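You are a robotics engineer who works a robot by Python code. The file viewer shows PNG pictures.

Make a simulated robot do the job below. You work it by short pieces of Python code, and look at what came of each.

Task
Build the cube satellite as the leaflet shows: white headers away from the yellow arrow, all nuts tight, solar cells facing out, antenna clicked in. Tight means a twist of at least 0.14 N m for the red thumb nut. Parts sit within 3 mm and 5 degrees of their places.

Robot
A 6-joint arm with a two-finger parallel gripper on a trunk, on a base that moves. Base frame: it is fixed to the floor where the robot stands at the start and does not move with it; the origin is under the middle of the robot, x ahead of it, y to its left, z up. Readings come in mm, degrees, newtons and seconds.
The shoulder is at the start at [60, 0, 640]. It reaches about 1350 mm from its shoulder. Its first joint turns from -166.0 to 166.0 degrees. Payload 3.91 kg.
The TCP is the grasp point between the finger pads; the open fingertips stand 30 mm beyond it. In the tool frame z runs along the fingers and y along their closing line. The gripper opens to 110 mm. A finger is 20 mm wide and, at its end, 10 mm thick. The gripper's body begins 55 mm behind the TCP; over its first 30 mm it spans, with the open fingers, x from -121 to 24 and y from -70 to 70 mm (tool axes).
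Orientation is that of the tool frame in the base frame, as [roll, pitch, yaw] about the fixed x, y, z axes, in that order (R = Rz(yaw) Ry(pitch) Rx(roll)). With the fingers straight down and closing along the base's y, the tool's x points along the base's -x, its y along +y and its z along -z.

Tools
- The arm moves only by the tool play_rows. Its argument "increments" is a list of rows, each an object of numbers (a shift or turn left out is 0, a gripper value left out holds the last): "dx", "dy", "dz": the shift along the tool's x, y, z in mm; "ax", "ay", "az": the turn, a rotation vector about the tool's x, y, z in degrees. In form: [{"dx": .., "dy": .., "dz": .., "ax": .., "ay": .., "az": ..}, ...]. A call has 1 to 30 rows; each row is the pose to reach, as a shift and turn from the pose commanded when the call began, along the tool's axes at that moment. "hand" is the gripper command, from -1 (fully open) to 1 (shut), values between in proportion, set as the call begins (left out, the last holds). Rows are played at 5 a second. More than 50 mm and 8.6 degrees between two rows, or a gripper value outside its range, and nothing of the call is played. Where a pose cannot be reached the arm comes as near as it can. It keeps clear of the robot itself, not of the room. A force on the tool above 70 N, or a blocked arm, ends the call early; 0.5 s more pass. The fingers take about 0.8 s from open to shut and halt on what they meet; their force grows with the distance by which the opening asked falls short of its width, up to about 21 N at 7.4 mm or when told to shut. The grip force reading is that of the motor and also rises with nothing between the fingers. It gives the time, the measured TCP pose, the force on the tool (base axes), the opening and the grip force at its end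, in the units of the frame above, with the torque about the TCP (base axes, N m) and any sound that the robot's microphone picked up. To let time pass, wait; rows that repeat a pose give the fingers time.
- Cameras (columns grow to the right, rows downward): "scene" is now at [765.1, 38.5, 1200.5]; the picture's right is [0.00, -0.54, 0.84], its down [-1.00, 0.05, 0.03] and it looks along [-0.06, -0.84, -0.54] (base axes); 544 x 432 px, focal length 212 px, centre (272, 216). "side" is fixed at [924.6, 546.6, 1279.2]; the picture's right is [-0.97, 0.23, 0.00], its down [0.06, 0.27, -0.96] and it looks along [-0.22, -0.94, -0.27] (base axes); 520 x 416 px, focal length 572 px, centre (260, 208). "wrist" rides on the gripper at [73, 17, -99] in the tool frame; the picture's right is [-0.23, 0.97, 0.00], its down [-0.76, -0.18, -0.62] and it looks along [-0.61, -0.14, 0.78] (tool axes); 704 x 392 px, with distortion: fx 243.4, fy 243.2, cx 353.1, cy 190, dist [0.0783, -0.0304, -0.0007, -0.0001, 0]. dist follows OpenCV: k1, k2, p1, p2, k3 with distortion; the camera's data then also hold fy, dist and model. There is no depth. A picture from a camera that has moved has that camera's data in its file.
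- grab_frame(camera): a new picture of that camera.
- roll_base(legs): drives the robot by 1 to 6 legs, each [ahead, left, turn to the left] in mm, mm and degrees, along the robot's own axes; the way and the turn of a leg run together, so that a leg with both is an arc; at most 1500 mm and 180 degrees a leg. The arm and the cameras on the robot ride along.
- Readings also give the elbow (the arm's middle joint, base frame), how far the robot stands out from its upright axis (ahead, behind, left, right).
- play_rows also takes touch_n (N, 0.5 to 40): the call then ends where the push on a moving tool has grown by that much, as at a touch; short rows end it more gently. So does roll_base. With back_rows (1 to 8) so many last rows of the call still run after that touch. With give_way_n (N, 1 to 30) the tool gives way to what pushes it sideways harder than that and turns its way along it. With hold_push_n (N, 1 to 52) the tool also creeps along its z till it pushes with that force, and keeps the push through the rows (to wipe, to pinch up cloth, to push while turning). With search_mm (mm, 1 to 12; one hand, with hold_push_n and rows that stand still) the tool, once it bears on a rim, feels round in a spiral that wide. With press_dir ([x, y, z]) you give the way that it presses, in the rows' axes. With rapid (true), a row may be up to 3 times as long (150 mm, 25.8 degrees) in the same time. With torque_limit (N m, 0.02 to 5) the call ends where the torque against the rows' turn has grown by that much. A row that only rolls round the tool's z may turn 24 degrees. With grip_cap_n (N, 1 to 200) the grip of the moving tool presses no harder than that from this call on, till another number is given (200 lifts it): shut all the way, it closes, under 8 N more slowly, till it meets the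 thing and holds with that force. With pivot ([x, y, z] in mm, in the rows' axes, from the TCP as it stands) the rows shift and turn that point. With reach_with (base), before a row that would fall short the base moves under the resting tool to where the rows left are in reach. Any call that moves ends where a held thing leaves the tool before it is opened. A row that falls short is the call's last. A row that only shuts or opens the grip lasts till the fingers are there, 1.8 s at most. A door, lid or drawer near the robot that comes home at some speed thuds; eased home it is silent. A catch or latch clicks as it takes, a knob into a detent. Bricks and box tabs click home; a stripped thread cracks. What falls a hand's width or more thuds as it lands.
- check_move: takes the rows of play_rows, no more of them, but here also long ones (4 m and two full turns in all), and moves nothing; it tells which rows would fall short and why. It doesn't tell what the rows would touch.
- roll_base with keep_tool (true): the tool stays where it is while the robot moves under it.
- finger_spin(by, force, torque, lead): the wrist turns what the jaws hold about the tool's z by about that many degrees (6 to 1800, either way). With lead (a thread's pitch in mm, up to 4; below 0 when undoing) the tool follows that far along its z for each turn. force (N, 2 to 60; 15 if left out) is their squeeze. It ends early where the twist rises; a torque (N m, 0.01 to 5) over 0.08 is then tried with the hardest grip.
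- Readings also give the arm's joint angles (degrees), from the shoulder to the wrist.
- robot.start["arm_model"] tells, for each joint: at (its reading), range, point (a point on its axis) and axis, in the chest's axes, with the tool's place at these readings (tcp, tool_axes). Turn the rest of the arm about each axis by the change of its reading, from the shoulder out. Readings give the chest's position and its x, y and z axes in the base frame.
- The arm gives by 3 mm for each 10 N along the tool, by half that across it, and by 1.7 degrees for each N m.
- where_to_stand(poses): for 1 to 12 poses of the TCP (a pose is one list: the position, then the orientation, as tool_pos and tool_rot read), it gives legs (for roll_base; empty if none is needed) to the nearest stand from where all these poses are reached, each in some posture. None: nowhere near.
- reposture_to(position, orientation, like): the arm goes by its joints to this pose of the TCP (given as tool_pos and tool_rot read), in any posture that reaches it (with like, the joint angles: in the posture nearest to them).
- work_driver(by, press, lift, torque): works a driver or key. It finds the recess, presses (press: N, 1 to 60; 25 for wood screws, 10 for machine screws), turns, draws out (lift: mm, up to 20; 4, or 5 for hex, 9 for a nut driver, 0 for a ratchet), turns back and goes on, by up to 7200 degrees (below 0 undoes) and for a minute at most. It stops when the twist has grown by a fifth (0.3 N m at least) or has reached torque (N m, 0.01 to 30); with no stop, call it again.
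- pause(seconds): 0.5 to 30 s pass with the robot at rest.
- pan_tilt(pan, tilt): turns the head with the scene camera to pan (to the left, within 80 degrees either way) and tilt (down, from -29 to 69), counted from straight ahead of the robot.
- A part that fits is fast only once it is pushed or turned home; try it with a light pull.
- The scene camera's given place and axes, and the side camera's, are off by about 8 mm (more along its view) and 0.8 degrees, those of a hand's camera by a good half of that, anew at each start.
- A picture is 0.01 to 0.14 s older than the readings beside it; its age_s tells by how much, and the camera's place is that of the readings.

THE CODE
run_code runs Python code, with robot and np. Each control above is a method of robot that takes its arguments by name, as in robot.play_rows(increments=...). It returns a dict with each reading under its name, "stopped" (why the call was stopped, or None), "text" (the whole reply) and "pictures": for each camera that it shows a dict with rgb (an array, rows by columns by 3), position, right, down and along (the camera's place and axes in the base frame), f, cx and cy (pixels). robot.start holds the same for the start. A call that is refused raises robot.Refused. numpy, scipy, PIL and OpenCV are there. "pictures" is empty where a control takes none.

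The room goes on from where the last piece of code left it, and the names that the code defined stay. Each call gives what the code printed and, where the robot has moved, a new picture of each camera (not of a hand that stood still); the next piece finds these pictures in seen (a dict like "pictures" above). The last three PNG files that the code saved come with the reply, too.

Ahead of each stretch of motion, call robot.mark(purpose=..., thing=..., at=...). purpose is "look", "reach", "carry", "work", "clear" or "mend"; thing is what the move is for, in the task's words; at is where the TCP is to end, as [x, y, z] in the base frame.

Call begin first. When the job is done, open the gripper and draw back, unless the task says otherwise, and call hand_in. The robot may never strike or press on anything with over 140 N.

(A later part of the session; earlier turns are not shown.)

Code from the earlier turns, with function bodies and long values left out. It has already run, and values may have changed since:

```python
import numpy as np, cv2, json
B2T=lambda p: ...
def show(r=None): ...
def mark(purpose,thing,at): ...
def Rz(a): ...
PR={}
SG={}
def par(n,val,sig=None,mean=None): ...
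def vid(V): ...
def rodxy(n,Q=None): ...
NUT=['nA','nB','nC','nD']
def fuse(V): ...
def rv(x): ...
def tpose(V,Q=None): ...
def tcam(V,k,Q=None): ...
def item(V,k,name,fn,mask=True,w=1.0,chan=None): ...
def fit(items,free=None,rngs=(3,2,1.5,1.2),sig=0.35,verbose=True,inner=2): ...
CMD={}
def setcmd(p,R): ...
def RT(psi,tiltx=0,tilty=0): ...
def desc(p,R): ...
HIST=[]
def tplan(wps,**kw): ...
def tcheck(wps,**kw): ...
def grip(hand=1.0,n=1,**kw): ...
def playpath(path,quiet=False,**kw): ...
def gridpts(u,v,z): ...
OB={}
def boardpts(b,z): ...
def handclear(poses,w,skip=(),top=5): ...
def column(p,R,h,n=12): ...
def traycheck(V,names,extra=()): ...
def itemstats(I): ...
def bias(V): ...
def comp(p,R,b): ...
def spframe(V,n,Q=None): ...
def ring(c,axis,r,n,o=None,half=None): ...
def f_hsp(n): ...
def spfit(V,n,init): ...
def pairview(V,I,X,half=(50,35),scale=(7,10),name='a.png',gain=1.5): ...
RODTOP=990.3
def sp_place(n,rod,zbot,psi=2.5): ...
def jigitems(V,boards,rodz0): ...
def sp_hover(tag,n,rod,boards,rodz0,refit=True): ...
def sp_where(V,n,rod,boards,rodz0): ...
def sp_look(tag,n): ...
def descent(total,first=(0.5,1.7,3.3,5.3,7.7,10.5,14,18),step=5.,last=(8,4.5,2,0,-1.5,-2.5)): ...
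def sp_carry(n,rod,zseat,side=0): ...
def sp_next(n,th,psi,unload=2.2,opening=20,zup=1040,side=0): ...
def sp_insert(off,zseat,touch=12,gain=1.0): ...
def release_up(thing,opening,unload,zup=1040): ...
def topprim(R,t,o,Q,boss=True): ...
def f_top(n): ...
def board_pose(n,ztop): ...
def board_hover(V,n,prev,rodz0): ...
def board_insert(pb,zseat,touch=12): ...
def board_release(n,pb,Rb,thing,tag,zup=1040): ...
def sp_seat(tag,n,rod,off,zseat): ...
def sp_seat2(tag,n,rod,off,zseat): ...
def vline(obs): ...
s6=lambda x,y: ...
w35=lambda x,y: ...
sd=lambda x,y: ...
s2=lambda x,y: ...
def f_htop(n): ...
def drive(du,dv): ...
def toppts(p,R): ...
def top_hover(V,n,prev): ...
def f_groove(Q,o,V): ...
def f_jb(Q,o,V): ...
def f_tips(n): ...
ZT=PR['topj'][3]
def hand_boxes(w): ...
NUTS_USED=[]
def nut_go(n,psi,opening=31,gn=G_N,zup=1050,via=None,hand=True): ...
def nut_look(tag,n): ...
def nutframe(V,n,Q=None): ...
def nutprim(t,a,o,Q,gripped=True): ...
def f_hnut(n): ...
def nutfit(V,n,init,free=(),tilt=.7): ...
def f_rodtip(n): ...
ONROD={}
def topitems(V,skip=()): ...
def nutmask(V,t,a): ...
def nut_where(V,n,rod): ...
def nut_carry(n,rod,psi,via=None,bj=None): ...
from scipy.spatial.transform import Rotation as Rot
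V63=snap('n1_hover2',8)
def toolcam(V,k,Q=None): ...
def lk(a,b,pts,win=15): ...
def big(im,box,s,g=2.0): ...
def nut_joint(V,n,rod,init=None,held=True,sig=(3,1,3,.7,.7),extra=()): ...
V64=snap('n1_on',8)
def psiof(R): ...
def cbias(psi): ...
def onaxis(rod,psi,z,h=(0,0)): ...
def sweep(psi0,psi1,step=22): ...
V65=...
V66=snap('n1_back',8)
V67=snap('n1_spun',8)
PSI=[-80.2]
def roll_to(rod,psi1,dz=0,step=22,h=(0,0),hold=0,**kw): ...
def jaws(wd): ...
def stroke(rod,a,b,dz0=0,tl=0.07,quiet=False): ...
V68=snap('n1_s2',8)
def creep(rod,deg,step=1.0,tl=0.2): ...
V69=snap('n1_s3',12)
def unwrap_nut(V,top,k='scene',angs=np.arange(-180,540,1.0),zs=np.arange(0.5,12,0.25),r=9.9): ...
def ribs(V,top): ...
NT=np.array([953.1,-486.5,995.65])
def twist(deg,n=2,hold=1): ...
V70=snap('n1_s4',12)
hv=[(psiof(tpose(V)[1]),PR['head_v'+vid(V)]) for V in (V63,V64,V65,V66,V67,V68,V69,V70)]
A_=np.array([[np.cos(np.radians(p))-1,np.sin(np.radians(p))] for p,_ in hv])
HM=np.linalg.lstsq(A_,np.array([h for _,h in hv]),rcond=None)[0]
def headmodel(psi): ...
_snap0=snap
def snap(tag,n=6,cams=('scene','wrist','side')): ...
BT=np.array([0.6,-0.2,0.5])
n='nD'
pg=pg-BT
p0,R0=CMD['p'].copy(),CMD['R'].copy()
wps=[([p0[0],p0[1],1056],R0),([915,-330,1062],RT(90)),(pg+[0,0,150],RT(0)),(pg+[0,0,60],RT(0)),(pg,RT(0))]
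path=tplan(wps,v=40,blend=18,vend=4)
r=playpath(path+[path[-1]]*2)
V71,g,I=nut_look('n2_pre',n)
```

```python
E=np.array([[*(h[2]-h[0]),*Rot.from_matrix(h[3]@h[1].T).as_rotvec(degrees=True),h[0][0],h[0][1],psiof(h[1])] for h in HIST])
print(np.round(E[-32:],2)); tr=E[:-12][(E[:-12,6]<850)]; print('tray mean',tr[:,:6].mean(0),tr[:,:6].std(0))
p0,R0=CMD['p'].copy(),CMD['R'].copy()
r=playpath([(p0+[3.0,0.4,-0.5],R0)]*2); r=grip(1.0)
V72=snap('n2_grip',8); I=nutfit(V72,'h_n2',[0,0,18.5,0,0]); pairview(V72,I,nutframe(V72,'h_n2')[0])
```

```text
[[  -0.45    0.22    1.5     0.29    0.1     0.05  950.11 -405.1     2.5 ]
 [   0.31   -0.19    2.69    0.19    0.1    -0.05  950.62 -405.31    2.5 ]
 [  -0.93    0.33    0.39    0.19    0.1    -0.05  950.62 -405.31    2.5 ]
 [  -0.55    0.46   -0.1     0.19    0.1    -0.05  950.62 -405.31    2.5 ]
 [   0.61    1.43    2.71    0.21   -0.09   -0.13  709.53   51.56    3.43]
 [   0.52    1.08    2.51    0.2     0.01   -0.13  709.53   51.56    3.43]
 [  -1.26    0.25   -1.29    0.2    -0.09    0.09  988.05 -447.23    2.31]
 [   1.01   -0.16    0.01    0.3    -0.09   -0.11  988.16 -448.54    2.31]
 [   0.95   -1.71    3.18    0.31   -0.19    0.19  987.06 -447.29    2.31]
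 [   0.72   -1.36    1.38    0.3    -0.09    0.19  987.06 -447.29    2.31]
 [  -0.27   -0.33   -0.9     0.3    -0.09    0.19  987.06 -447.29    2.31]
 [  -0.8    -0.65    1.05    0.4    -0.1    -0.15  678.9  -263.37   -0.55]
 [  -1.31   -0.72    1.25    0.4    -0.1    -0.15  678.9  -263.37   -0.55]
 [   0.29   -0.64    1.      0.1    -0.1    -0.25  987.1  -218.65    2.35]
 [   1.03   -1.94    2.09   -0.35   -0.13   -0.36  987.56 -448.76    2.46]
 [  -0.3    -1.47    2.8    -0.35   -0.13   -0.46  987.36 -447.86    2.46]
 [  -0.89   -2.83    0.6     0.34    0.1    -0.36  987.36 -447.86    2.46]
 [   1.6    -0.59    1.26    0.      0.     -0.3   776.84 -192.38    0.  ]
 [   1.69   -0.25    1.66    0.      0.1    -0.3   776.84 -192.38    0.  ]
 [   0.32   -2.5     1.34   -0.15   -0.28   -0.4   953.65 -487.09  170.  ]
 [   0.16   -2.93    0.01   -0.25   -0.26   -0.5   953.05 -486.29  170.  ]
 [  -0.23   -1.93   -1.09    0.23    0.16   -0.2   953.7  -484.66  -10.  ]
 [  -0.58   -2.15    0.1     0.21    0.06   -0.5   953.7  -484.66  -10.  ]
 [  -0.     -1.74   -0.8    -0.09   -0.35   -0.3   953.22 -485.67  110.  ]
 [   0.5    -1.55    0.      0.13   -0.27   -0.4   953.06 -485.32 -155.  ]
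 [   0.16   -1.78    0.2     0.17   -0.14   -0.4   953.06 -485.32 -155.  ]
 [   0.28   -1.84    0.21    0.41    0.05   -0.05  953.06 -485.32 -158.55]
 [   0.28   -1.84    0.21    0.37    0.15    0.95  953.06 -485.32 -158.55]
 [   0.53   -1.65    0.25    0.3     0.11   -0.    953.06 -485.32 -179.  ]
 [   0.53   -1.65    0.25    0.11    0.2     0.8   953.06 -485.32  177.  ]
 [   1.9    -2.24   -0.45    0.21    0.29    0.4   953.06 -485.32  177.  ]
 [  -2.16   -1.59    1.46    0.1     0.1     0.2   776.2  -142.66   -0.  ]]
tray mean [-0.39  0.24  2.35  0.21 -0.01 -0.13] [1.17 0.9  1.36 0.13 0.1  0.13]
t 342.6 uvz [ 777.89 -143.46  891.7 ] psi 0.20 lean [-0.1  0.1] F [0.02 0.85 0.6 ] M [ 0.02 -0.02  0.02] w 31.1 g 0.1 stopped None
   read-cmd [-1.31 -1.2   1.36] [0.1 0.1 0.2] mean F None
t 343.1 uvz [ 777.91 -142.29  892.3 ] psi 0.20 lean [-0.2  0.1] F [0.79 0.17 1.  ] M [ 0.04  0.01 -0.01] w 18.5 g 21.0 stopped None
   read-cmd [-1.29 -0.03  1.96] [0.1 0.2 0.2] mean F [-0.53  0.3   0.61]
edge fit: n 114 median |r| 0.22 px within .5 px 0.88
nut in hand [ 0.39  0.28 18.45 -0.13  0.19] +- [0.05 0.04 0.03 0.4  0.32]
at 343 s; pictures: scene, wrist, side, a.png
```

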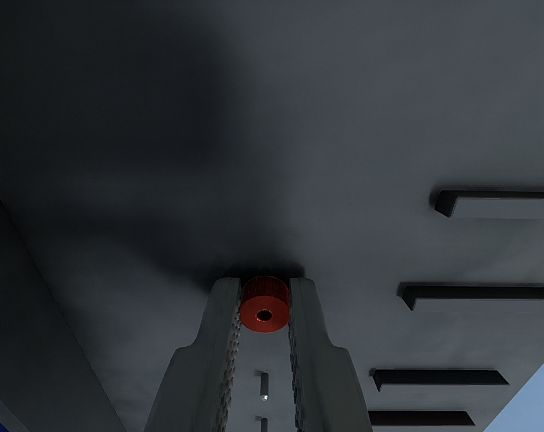

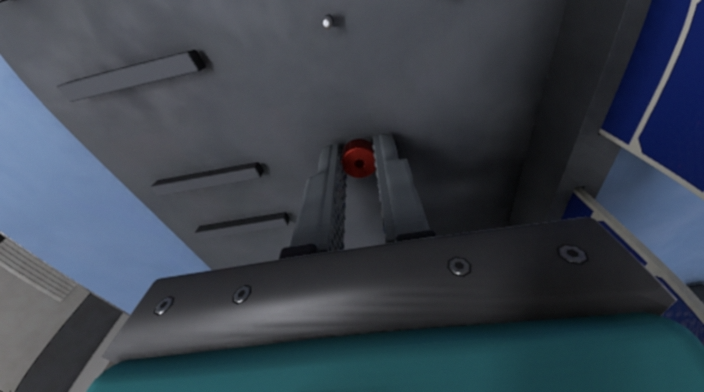

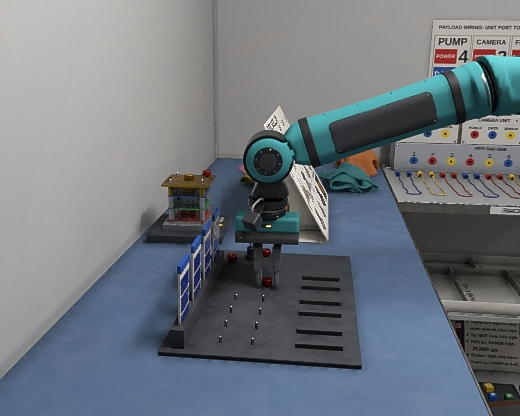

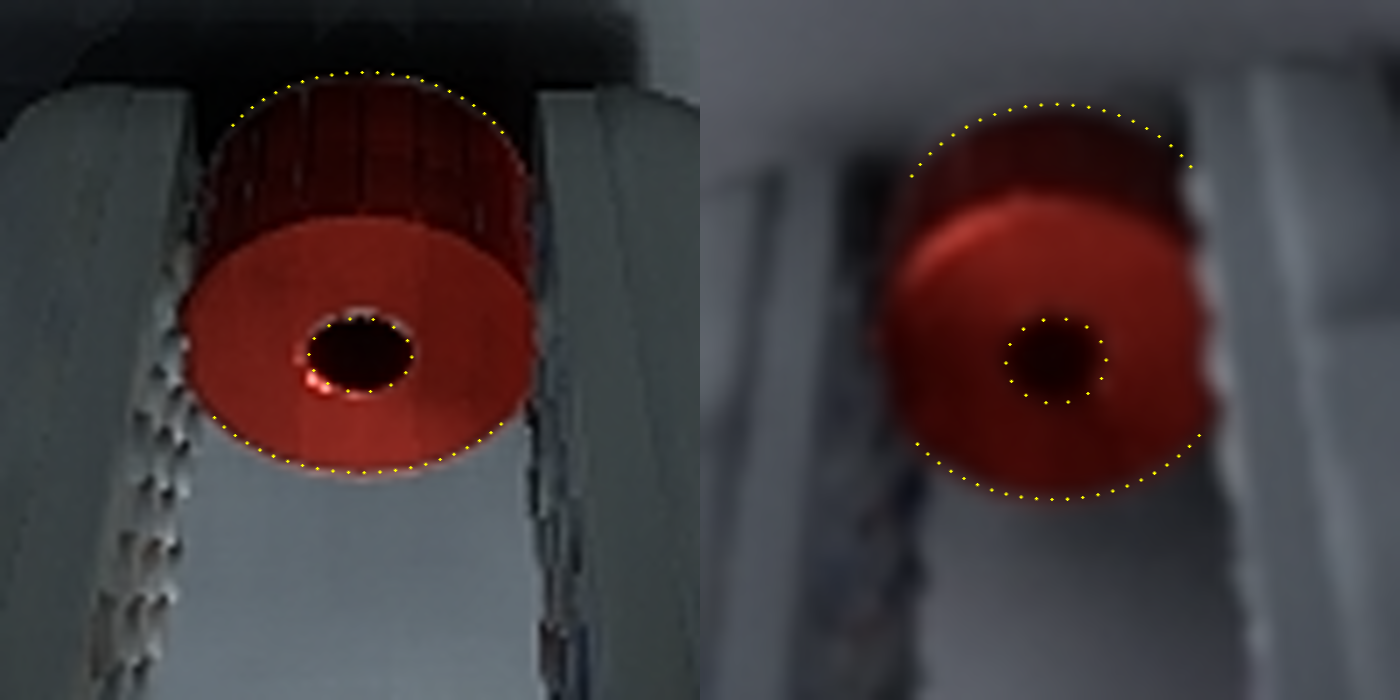

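```python
def fixyaw(d,about):
    Rd=Rz(d); c=np.array([about[0],about[1],0]); setcmd(c+Rd@(CMD['p']-c),Rd@CMD['R'])
fixyaw(0.5,rodxy('FR')); print(CMD['p'],psiof(CMD['R']))
NUTS_USED.append('nD'); OB.pop('nD',None)
def nut_hover(n,rod,psi,via,bz=1.6,zup=1050,run=True):
    h=PR[n]; ph,R=onaxis(rod,psi,1011.3+h[2]-bz,h[:2]); p0,R0=CMD['p'].copy(),CMD['R'].copy()
    wps=[(p0+[0,0,60],R0),([p0[0],p0[1],zup],R0)]+via+[(ph+[0,0,32],R),(ph,R)]
    path=tplan(wps,v=40,blend=18,vend=5); print(len(path),handclear(path,20,skip=NUTS_USED+['topj','rod'+rod],top=6))
    if not run: return path
    mark('carry','red thumb nut',ph-[0,0,12]); PSI[0]=psi
    return playpath(path+[path[-1]]*2)
path=nut_hover('h_n2','FL',200,[([890,-290,1066],RT(95))],run=False)
print(np.round([[*p,psiof(R)] for p,R in path[::2]]))
```

```text
[ 776.2  -143.79  890.34] 0.4999999999923304
35 leaflet/wristcam 36.8, ant/head 39.9, p3/body 44.8, p4/body 45.1, rodBL/tip 48.0, nutFR/tip 50.4
[[ 776. -144.  898.    0.]
 [ 776. -144.  956.    0.]
 [ 776. -144. 1036.    1.]
 [ 792. -164. 1052.   14.]
 [ 811. -189. 1055.   30.]
 [ 830. -214. 1058.   46.]
 [ 850. -238. 1060.   62.]
 [ 869. -263. 1063.   78.]
 [ 888. -288. 1066.   93.]
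 [ 898. -307. 1065.  109.]
 [ 907. -326. 1064.  125.]
 [ 917. -344. 1063.  141.]
 [ 926. -363. 1063.  157.]
 [ 935. -382. 1062.  173.]
 [ 943. -399. 1061. -172.]
 [ 949. -410. 1059. -162.]
 [ 950. -413. 1040. -160.]
 [ 950. -413. 1028. -160.]]
at 343 s; pictures: none, as the robot has not moved
```

```python
def nut_joint(V,n,rod,init=None,sig=(3,1,3,.7,.7),quiet=False):
    par(n,PR[n] if init is None else init,list(sig)); SG[n][0][3:]=0
    for m in ONROD:
        if m!=rod: nutmask(V,np.array([*rodxy(m),ONROD[m]]),np.array([0,0,-1.]))
    I=[item(V,k,'held',f_hnut(n),mask=False,chan=None) for k in ['scene','wrist']]
    fit(I,free=[n],rngs=(7,5,3,2),verbose=False)
    J=topitems(V,skip=[rod]); t,a=nutframe(V,n); nutmask(V,t,a)
    fr=['nz_'+vid(V),'head_v'+vid(V)]
    fit(J,free=fr,rngs=(6,4,3,2),verbose=False)
    SD=fit(I+J,free=fr+[n],rngs=(2,1.5,1.2),verbose=not quiet)
    t,a=nutframe(V,n); b=t+15*a; off=b-[*rodxy(rod),RODTOP]; p,R=tpose(V)
    if not quiet:
        print('head',PR['head_v'+vid(V)]-SG['head_v'+vid(V)][0],'nz',PR['nz_'+vid(V)]); print('nut in hand',PR[n],'+-',SD[n])
    print('tool',desc(p,R),'seen-cmd',p-CMD['p']); print('nut top',t,'foot - rod tip',off,'foot above plate %.2f'%(b[2]-ZT),'lean',np.degrees(a[:2]))
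    return off,t,a,I+J
r=nut_hover('h_n2','FL',200,[([890,-290,1066],RT(95))])
V73=snap('n2_hover',8); off,t,a,I=nut_joint(V73,'h_n2','FL'); pairview(V73,I,t+5*a)
```

```text
35 leaflet/wristcam 36.8, ant/head 39.9, p3/body 44.8, p4/body 45.1, rodBL/tip 48.0, nutFR/tip 50.4
t 351.0 uvz [ 950.68 -412.78 1029.3 ] psi -160.20 lean [-0.15 -0.16] F [-0.64  0.63  0.3 ] M [ 0.01 -0.03 -0.01] w 18.5 g 20.9 stopped None
   read-cmd [0.56 0.31 1.15] [-0.16  0.15 -0.2 ] mean F [-0.32 -0.16 -0.47]
edge fit: n 468 median |r| 0.17 px within .5 px 0.89
head [-0.17  0.13  0.29 -0.13  0.05 -0.03] nz [-0.43  1.79  0.01  0.05  0.02  0.09]
nut in hand [ 0.18  0.22 18.75 -0.1  -0.31] +- [0.06 0.06 0.08 0.38 0.32]
tool [ 950.54 -412.43 1028.68] psi -160.13 lean [-0.24 -0.11] seen-cmd [0.42 0.66 0.53]
nut top [ 950.32 -412.7  1009.93] foot - rod tip [0.22 2.08 4.63] foot above plate 14.19 lean [-0.43  0.15]
at 351 s; pictures: scene, wrist, side, a.png
```

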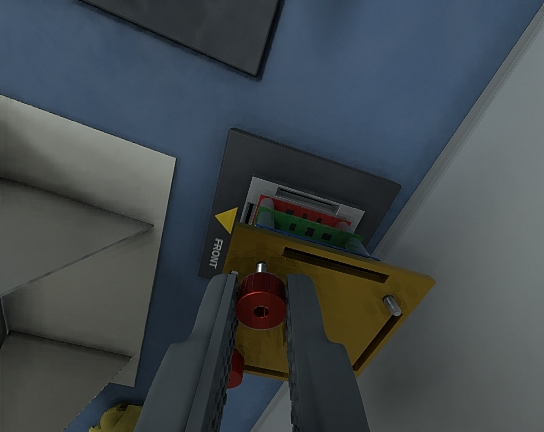

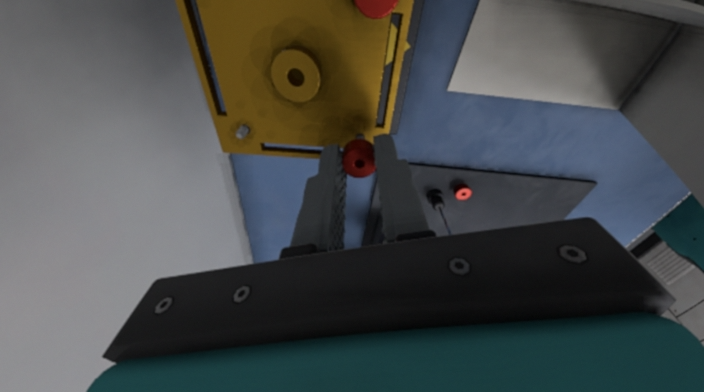

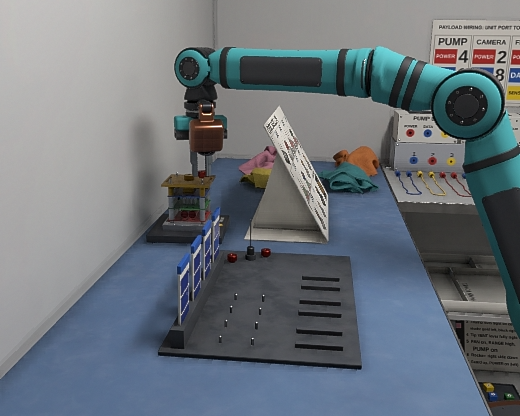

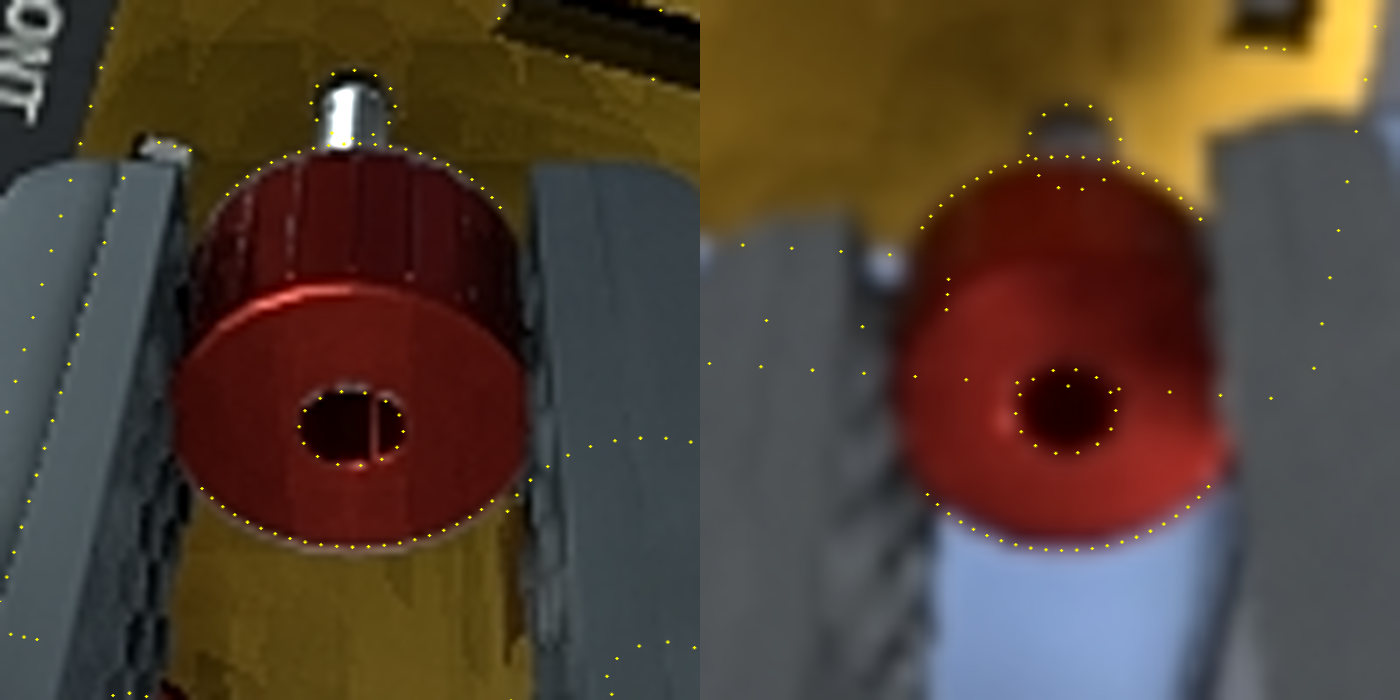

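```python
def nut_down(off,t,extra=1.2):
    p0,R0=CMD['p'].copy(),CMD['R'].copy(); c=np.array([-off[0],-off[1],0]); D=t[2]-998.7+extra
    ds=[0.6,2.0]+list(np.linspace(2,D,int(np.ceil((D-2)/1.7))+1)[1:])
    path=[(p0+c+[0,0,-d],R0) for d in ds]
    return playpath(path+[path[-1]],touch_n=5)
r=nut_down(off,t)
V74=snap('n2_on',8); off,t,a,I=nut_joint(V74,'h_n2','FL'); pairview(V74,I,t+5*a)
```

```text
t 353.5 uvz [ 950.2  -415.06 1017.4 ] psi -160.20 lean [-0.22  0.03] F [ 0.06  0.44 -0.3 ] M [ 0.07 -0.01  0.  ] w 18.5 g 20.8 stopped stopped in row 10: the force on the tool changed by as much as was asked; the commanded pose now lies on the row's line, as far along as the tool got
   read-cmd [0.3  0.11 0.  ] [ 0.03  0.22 -0.2 ] mean F None
edge fit: n 444 median |r| 0.16 px within .5 px 0.87
head [-0.08  0.21  0.25 -0.08 -0.01 -0.06] nz [0.09 1.82 0.31 0.03 0.   0.05]
nut in hand [ 0.01  0.22 18.99 -0.09  0.14] +- [0.07 0.06 0.08 0.39 0.32]
tool [ 949.93 -414.48 1017.91] psi -160.13 lean [-0.26  0.05] seen-cmd [0.03 0.69 0.51]
nut top [ 949.64 -414.54  998.93] foot - rod tip [-0.42  0.17 -6.37] foot above plate 3.19 lean [-0.29 -0.11]
at 354 s; pictures: scene, wrist, side, a.png
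```

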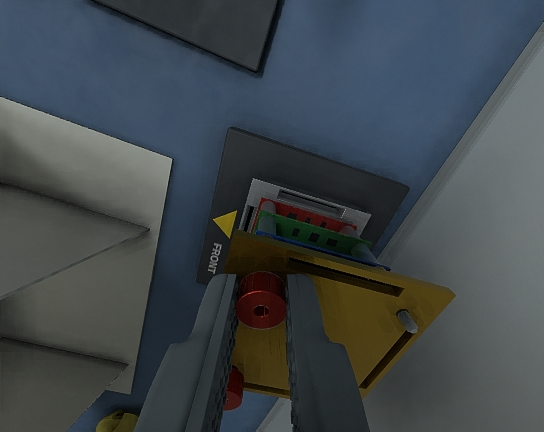

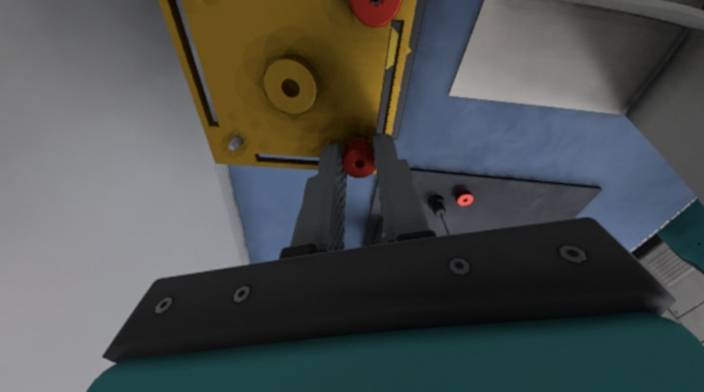

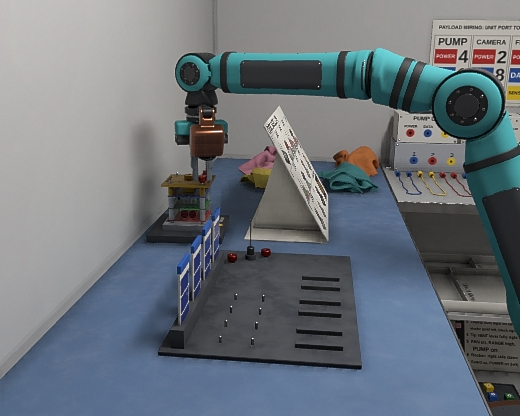

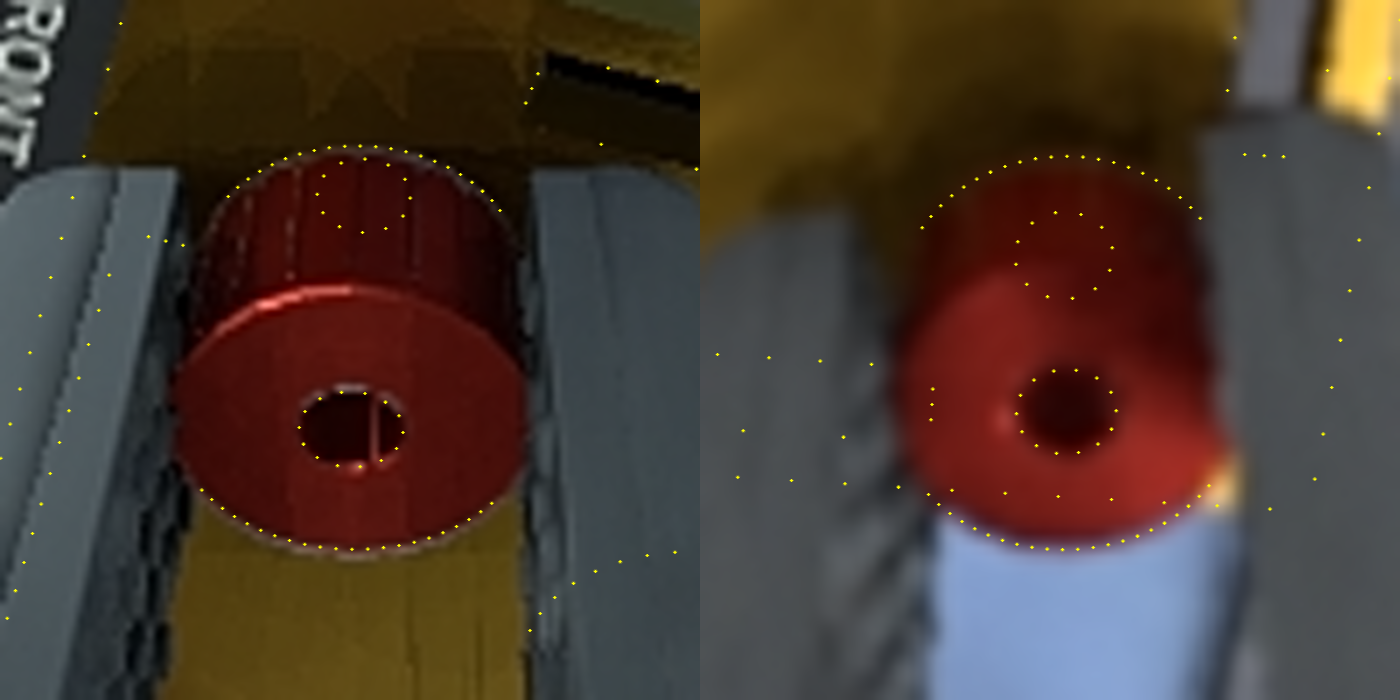

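```python
CB=[np.array([0.1,0.3]),np.array([0.2,0.5])]
print(handclear([onaxis('FL',p_,1014) for p_ in range(-40,211,10)],28,skip=NUTS_USED+['topj','rodFL']))
mark('work','red thumb nut',[*rodxy('FL'),1014.7])
r=roll_to('FL',-40,dz=0,h=PR['h_n2'][:2],hold_push_n=3,torque_limit=0.1)
V=snap('n2_s1',6); off,t,a,I=nut_joint(V,'h_n2','FL',quiet=True); CMD['p'][2]=tpose(V)[0][2]-1.5
CNT=[0]
def look_nut(n,rod,open_=False):
    CNT[0]+=1; V=snap('%s_k%d'%(n,CNT[0]),5,cams=('scene','wrist')); return V,nut_joint(V,n,rod,sig=(3,3,3,.7,.7),quiet=True)
def cycle(n,rod,a,b,tl=0.08,sq=15.5,look=True,step=22,dz0=0):
    jaws(27); roll_to(rod,a,dz=dz0,quiet=True,step=step)
    if look:
        V,(off,t,ax,I)=look_nut(n,rod); LAST.update(V=V,t=t,I=I)
    r=jaws(sq); w,g=r['width'],r['grasp_force']
    r=roll_to(rod,b,dz=-0.8*(a-b)/360,torque_limit=tl,quiet=True,step=step)
    print('t %.1f  %.0f -> %.1f'%(r['t'],a,PSI[0]),'w',w,'g',g,'z %.1f'%r['tool_pos'][2],'F',B2T(r['contact_force']),'M',B2T(r['moment']),r['stopped'])
    return r
LAST={}
if not r['stopped']: r=cycle('h_n2','FL',205,-40,dz0=0.3)
```

```text
wall/bracket 29.3, leaflet/wristcam 29.5, wall/head 31.5, nutFR/finger 32.3, nutFR/tip 35.5
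t 357.2 uvz [ 949.66 -415.35 1017.2 ] psi -40.20 lean [0.06 0.08] F [0.52 2.19 4.5 ] M [-0.06 -0.05  0.03] w 18.5 g 21.3 stopped None
   read-cmd [-0.04 -0.42 -0.2 ] [ 0.08 -0.06 -0.2 ] mean F None
tool [ 949.35 -414.75 1016.76] psi -40.14 lean [-0.  0.] seen-cmd [-0.35  0.18 -0.64]
nut top [ 949.77 -414.54  998.26] foot - rod tip [-0.26  0.34 -7.04] foot above plate 2.52 lean [-0.16  0.55]
tool [ 950.21 -414.75 1015.72] psi -155.00 lean [-0.09  0.06] seen-cmd [0.42 0.48 0.16]
nut top [ 949.66 -414.62  998.39] foot - rod tip [-0.34  0.16 -6.91] foot above plate 2.65 lean [-0.04  0.16]
t 365.7  205 -> -40.0 w 19.0 g 7.8 z 1016.5 F [-2.67  1.62  1.4 ] M [ 0.   -0.01  0.02] None
at 366 s; pictures: scene, wrist, side
```

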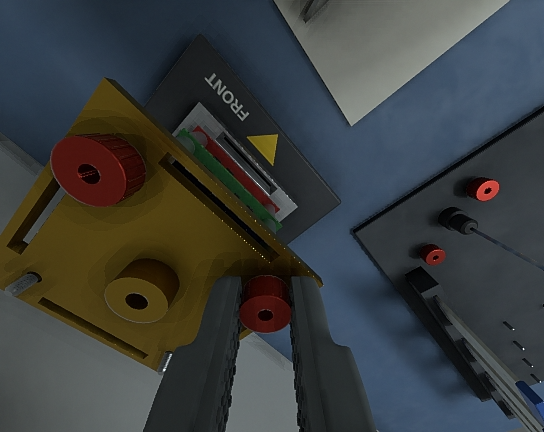

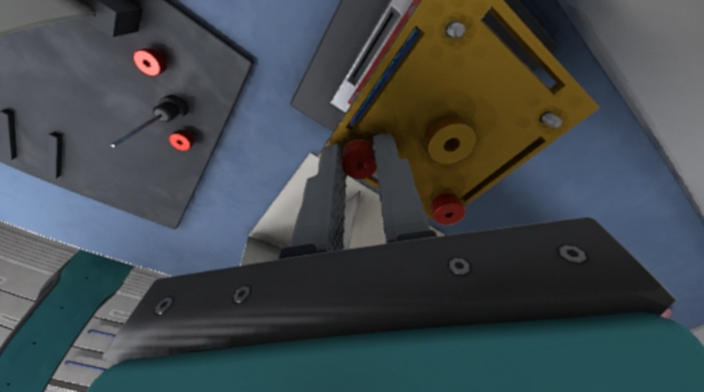

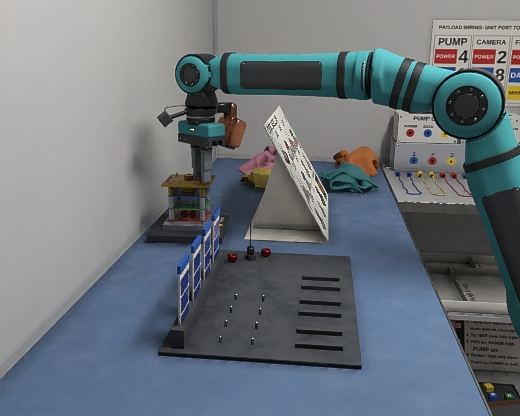

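```python
CB=[np.array([0.4,0.2]),np.array([0.6,0.5])]
for i in range(5):
    r=cycle('h_n2','FL',205,-40)
    if r['stopped']: break
V,(off,t,a,I)=look_nut('h_n2','FL'); pairview(V,I,t+5*a); print(ribs(V,t))
```

```text
tool [ 949.34 -414.94 1015.24] psi -154.84 lean [-0.19 -0.1 ] seen-cmd [-0.06  0.28  0.22]
nut top [ 949.73 -414.62  997.87] foot - rod tip [-0.31  0.25 -7.43] foot above plate 2.13 lean [-0.22  0.49]
t 373.4  205 -> -40.0 w 19.2 g 10.1 z 1013.8 F [-0.51  3.32  0.9 ] M [ 0.   -0.03  0.05] None
tool [ 948.94 -414.6  1015.82] psi -154.90 lean [-0.19  0.17] seen-cmd [-0.46  0.63  1.34]
nut top [ 949.6  -414.64  997.26] foot - rod tip [-0.34  0.11 -8.04] foot above plate 1.52 lean [0.18 0.04]
t 381.3  205 -> -40.0 w 19.6 g 10.7 z 1015.5 F [-0.15 -0.48  1.3 ] M [-0.02  0.02 -0.01] None
tool [ 950.22 -414.91 1014.53] psi -155.07 lean [-0.21  0.09] seen-cmd [0.82 0.32 0.6 ]
nut top [ 949.63 -414.69  996.69] foot - rod tip [-0.38  0.12 -8.61] foot above plate 0.95 lean [-0.09  0.26]
t 389.0  205 -> -40.0 w 19.5 g 9.9 z 1013.7 F [-2.23  1.56 -0.2 ] M [0.09 0.07 0.02] None
tool [ 949.45 -414.61 1014.3 ] psi -155.17 lean [-0.23 -0.04] seen-cmd [0.05 0.62 0.92]
nut top [ 949.68 -414.68  996.15] foot - rod tip [-0.38  0.16 -9.15] foot above plate 0.41 lean [-0.27  0.39]
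t 396.6  205 -> -4.3 w 19.3 g 10.5 z 1014.8 F [-1.54  2.64  0.2 ] M [ 0.01  0.03 -0.06] stopped in row 12: the torque grew by the amount asked; the commanded pose is now the measured one
tool [ 949.3  -415.07 1013.62] psi -4.66 lean [-0.23  0.46] seen-cmd [-0.29 -0.13  0.7 ]
nut top [ 949.72 -414.88  995.88] foot - rod tip [-0.29  0.14 -9.42] foot above plate 0.14 lean [-0.06  1.05]
(np.float64(12.09911373858768), np.float64(0.1659707284370698))
at 397 s; pictures: scene, wrist, side, a.png
```

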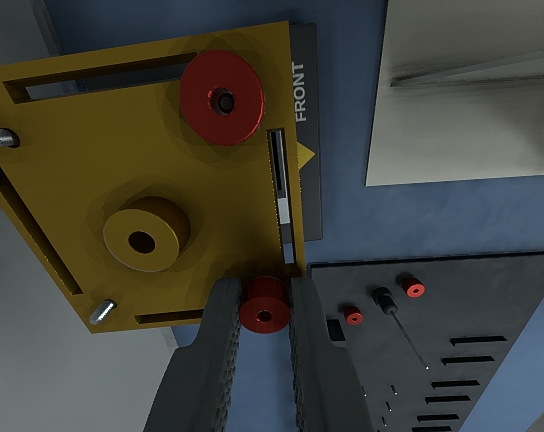

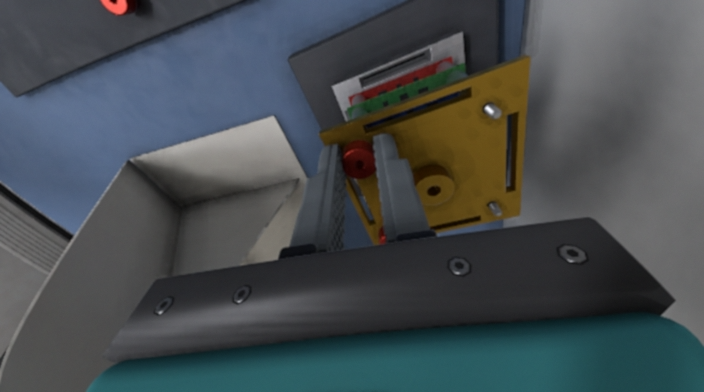

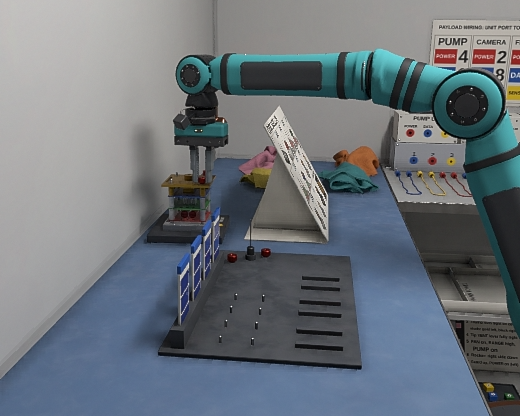

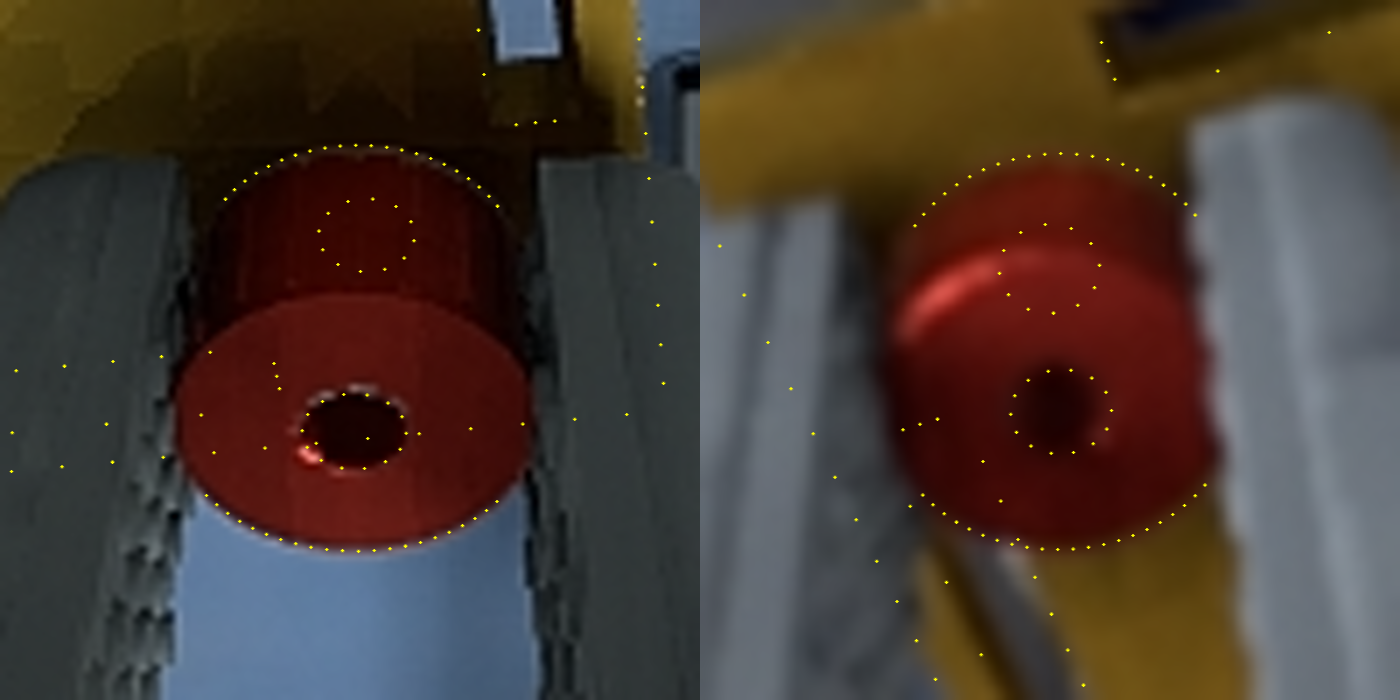

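```python
def tighten(n,rod,first=10,goal=0.21,lo=-1e9):
    r=jaws(-1); show(r); d=first
    for i in range(5):
        V0,(off,t,a,I)=look_nut(n,rod); q0=psiof(tpose(V0)[1]); rb0=ribs(V0,t)
        if PSI[0]-d<lo: print('range end'); return r
        r=twist(d,n=max(2,int(np.ceil(d/3))),hold=1); M=B2T(r['moment'])[2]
        V1,(off,t1,a,I)=look_nut(n,rod); rb1=ribs(V1,t1)
        print('   tool turned %.1f, ribs turned %.1f (mod 18), strength %.2f %.2f, M %.2f'%((q0-psiof(tpose(V1)[1])+180)%360-180,(rb0[0]-rb1[0])%18,rb0[1],rb1[1],M))
        if M>=goal-0.015: break
        d=float(np.clip((goal+0.015-M)/0.007,3,14))
    return r
r=tighten('h_n2','FL')
```

```text
t 397.3 uvz [ 949.12 -415.01 1014.8 ] psi -4.10 lean [-0.07  0.41] F [-1.79 -1.57  0.6 ] M [ 0.02  0.12 -0.06] w 18.3 g 20.7 stopped None
tool [ 949.31 -415.01 1013.66] psi -4.13 lean [-0.1   0.45] seen-cmd [-0.27 -0.07  0.74]
nut top [ 949.71 -414.85  995.85] foot - rod tip [-0.27  0.18 -9.44] foot above plate 0.12 lean [0.04 1.11]
t 398.5 uvz [ 949.12 -415.01 1014.8 ] psi -13.70 lean [-0.08  0.53] F [ 2.59 -3.23  0.3 ] M [-0.02 -0.05  0.09] w 18.3 g 21.2 stopped None
tool [ 949.26 -414.87 1013.72] psi -13.74 lean [-0.04  0.45] seen-cmd [-0.33  0.07  0.8 ]
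nut top [ 949.68 -414.87  995.81] foot - rod tip [-0.39  0.12 -9.49] foot above plate 0.07 lean [-0.3   0.95]
   tool turned 9.6, ribs turned 9.4 (mod 18), strength 0.21 0.22, M 0.09
tool [ 949.26 -414.86 1013.71] psi -13.75 lean [-0.05  0.44] seen-cmd [-0.33  0.09  0.8 ]
nut top [ 949.67 -414.89  995.82] foot - rod tip [-0.39  0.1  -9.47] foot above plate 0.09 lean [-0.29  0.95]
t 399.9 uvz [ 949.12 -415.01 1014.8 ] psi -27.70 lean [-0.04  0.36] F [ 0.74 -1.23 -0.3 ] M [-0.08 -0.01  0.13] w 18.3 g 21.3 stopped None
tool [ 949.22 -414.83 1013.62] psi -27.86 lean [-0.04  0.38] seen-cmd [-0.37  0.11  0.7 ]
nut top [ 949.61 -414.87  995.94] foot - rod tip [-0.42  0.04 -9.35] foot above plate 0.20 lean [-0.16  0.63]
   tool turned 14.1, ribs turned 14.1 (mod 18), strength 0.22 0.12, M 0.13
tool [ 949.24 -414.81 1013.63] psi -27.87 lean [-0.05  0.38] seen-cmd [-0.35  0.13  0.71]
nut top [ 949.62 -414.85  995.93] foot - rod tip [-0.41  0.07 -9.37] foot above plate 0.19 lean [-0.16  0.69]
t 401.3 uvz [ 948.74 -415.14 1013.1 ] psi -41.30 lean [0.26 0.3 ] F [ 2.27 -2.6  -0.2 ] M [-0.01 -0.03  0.18] w 18.3 g 21.6 stopped None
tool [ 949.26 -414.92 1013.26] psi -41.46 lean [0.18 0.27] seen-cmd [-0.32  0.02  0.35]
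nut top [ 949.63 -414.72  995.83] foot - rod tip [-0.43  0.16 -9.47] foot above plate 0.09 lean [-0.26  0.53]
   tool turned 13.6, ribs turned 11.6 (mod 18), strength 0.13 0.31, M 0.18
tool [ 949.27 -414.92 1013.25] psi -41.46 lean [0.18 0.27] seen-cmd [-0.32  0.02  0.33]
nut top [ 949.63 -414.71  995.82] foot - rod tip [-0.42  0.17 -9.48] foot above plate 0.08 lean [-0.22  0.54]
t 402.2 uvz [ 948.9  -414.98 1013.1 ] psi -47.60 lean [0.22 0.2 ] F [ 1.04 -2.71 -0.5 ] M [-0.02 -0.05  0.18] w 18.3 g 20.8 stopped None
tool [ 949.49 -414.66 1013.41] psi -47.71 lean [0.21 0.13] seen-cmd [-0.1   0.29  0.5 ]
nut top [ 949.72 -414.69  995.77] foot - rod tip [-0.21  0.22 -9.53] foot above plate 0.03 lean [0.22 0.65]
   tool turned 6.2, ribs turned 5.9 (mod 18), strength 0.33 0.45, M 0.18
tool [ 949.49 -414.66 1013.41] psi -47.71 lean [0.21 0.13] seen-cmd [-0.1   0.29  0.5 ]
nut top [ 949.72 -414.69  995.77] foot - rod tip [-0.21  0.22 -9.53] foot above plate 0.03 lean [0.22 0.66]
t 403.2 uvz [ 949.18 -414.88 1013.1 ] psi -54.10 lean [0.02 0.14] F [ 0.84 -4.58 -0.2 ] M [-0.06 -0.02  0.21] w 18.6 g 21.3 stopped None
tool [ 949.77 -414.49 1013.51] psi -54.22 lean [-0.    0.07] seen-cmd [0.18 0.46 0.59]
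nut top [ 949.71 -414.64  995.77] foot - rod tip [-0.23  0.24 -9.53] foot above plate 0.03 lean [0.17 0.52]
   tool turned 6.5, ribs turned 4.7 (mod 18), strength 0.45 0.56, M 0.21
at 403 s; pictures: scene, wrist, side
```

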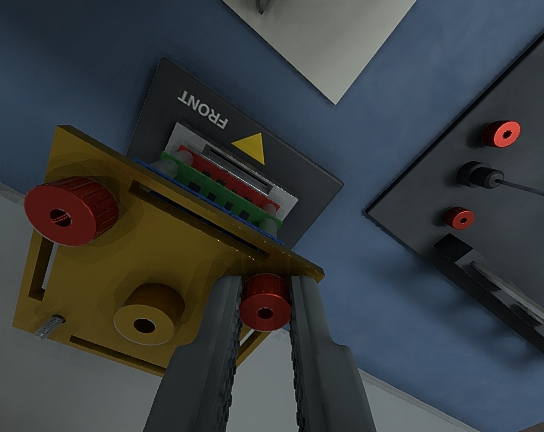

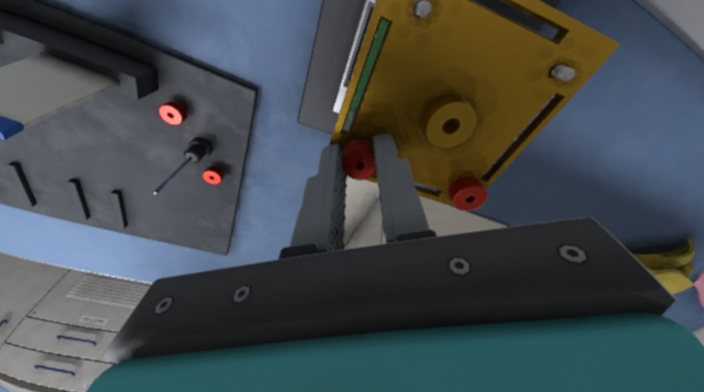

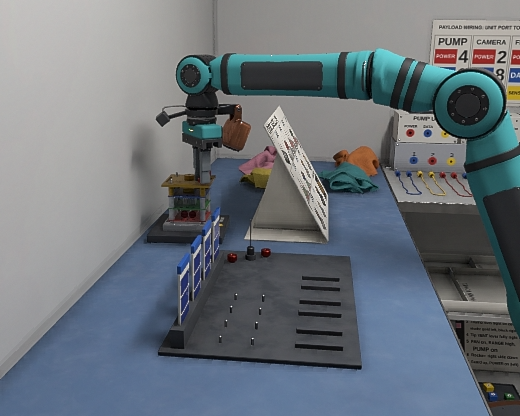

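```python
ONROD['FL']=995.75
OB['nutFL']=np.array([[rodxy('FL')[0]+10*np.cos(a),rodxy('FL')[1]+10*np.sin(a),z] for a in np.linspace(0,6.28,16) for z in (984,990,995.7)])
def minclear(poses,w,skip=()):
    best=(1e9,''); B=hand_boxes(w)
    for p,R in poses:
        for on,X in OB.items():
            if on in skip: continue
            Xl=(X-p)@R
            if np.linalg.norm(Xl,axis=1).min()>260: continue
            for n,c,Rb,h in B:
                q=np.abs((Xl-c)@Rb)-h; d=(np.linalg.norm(np.maximum(q,0),axis=1)+np.minimum(q.max(1),0)).min()
                if d<best[0]: best=(round(float(d),1),on+'/'+n)
    return best
for n in ['nB','nA']:
    print(n)
    for tilt in (-20,-10,0,10,20):
        out=[]
        for psi in range(-100,241,10):
            R=RT(psi,0,tilt); c=np.array([*PR[n],PR['nd'][0]-5]); p=c-R@[0,0,24]
            d=minclear([(p+[0,0,h],R) for h in (0,15,30,50,80)],28,skip=[n])
            if d[0]>3: out.append('%d:%s %s'%(psi,d[0],d[1]))
        print('  tilt',tilt,out)
```

```text
nB
  tilt -20 ['80:3.5 ant/tip', '90:7.2 ant/lens', '100:6.8 ant/lens', '110:6.7 ant/lens', '120:6.6 ant/lens', '130:6.7 ant/lens', '140:6.8 ant/lens']
  tilt -10 ['80:4.2 ant/tip', '90:7.8 ant/lens', '100:5.1 ant/lens', '110:3.7 ant/lens', '120:3.2 ant/lens', '130:3.6 ant/lens', '140:4.8 ant/lens', '150:7.0 ant/lens']
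  tilt 0 ['-90:5.0 ant/body', '-80:7.3 ant/body', '-70:8.7 ant/body', '-60:9.3 ant/body', '-50:7.9 p4/wristcam', '-40:5.9 p4/wristcam']
  tilt 10 ['-100:4.2 ant/tip', '-90:8.0 ant/tip', '-80:10.7 ant/tip', '-70:13.7 ant/tip', '-60:16.5 ant/tip', '-50:13.5 ant/tip']
  tilt 20 ['-100:3.5 ant/tip', '-90:7.4 ant/tip', '-80:10.1 ant/tip', '-70:13.2 ant/tip', '-60:16.0 ant/tip', '-50:5.2 leaflet/head']
nA
  tilt -20 []
  tilt -10 []
  tilt 0 []
  tilt 10 []
  tilt 20 []
at 403 s; pictures: none, as the robot has not moved
```

```python
def allclear(poses,w,skip=(),top=3): return handclear(poses,w,skip,top)
print(OB['ant'].min(0),OB['ant'].max(0),OB['p4'].min(0),OB['p4'].max(0),OB['rack'].min(0),OB['rack'].max(0))
n='nA'; res=[]
for tilt in (-45,-35,-25,-15,-7,0,7,15,25,35,45):
    for psi in range(-100,241,5):
        for dz in (24,27):
            R=RT(psi,0,tilt); c=np.array([*PR[n],PR['nd'][0]-5]); p=c-R@[0,0,dz]
            d=minclear([(p,R)],26,skip=[n,'nB'])
            # lowest point of head and finger tips over the tray
            B=hand_boxes(26); low=min((p+R@(c_+Rb@(h*[sx,sy,sz])))[2] for _,c_,Rb,h in B for sx in(1,-1) for sy in(1,-1) for sz in(1,-1))
            res.append((min(d[0],99),d[1],psi,tilt,dz,round(low-858.3,1)))
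res=[x for x in res if x[5]>1.5]; res.sort(key=lambda x:-x[0])
for x in res[:30]: print(x)
```

```text
[ 812.24 -288.8   858.  ] [ 833.16 -266.8   944.  ] [ 879. -226.  888.] [ 884. -172.  980.] [ 871. -239.  870.] [892.   97.  888.5]
(5.8, 'ant/motor', -65, 0, 27, np.float64(7.0))
(5.8, 'ant/motor', -60, 0, 27, np.float64(7.0))
(5.8, 'ant/motor', -55, 0, 27, np.float64(7.0))
(5.8, 'ant/motor', -50, 0, 27, np.float64(7.0))
(5.8, 'ant/motor', -45, 0, 27, np.float64(7.0))
(5.8, 'ant/motor', -40, 0, 27, np.float64(7.0))
(5.6, 'p4/body', -70, 0, 27, np.float64(7.0))
(3.9, 'ant/body', 5, 7, 27, np.float64(5.8))
(3.8, 'ant/finger', 10, 7, 27, np.float64(5.8))
(3.7, 'p4/body', -75, 0, 27, np.float64(7.0))
(3.6, 'ant/body', 0, 7, 27, np.float64(5.8))
(3.4, 'ant/body', 95, -7, 27, np.float64(5.8))
(3.4, 'ant/finger', 10, 15, 27, np.float64(4.5))
(3.4, 'ant/finger', 10, 25, 27, np.float64(3.0))
(3.4, 'ant/finger', 10, 35, 27, np.float64(1.8))
(3.3, 'rack/tip', 15, 35, 27, np.float64(1.8))
(3.2, 'ant/body', -5, 7, 27, np.float64(5.8))
(2.9, 'ant/body', -10, 7, 27, np.float64(5.8))
(2.8, 'ant/body', 95, -7, 24, np.float64(2.9))
(2.8, 'ant/motor', -75, 0, 24, np.float64(4.0))
(2.8, 'ant/motor', -70, 0, 24, np.float64(4.0))
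(2.8, 'ant/motor', -65, 0, 24, np.float64(4.0))
(2.8, 'ant/motor', -60, 0, 24, np.float64(4.0))
(2.8, 'ant/motor', -55, 0, 24, np.float64(4.0))
(2.8, 'ant/motor', -50, 0, 24, np.float64(4.0))
(2.8, 'ant/motor', -45, 0, 24, np.float64(4.0))
(2.8, 'ant/motor', -40, 0, 24, np.float64(4.0))
(2.8, 'rack/tip', 15, 7, 27, np.float64(5.8))
(2.7, 'rack/tip', 15, 15, 27, np.float64(4.5))
(2.6, 'p4/wristcam', -35, 0, 24, np.float64(4.0))
at 403 s; pictures: none, as the robot has not moved
```

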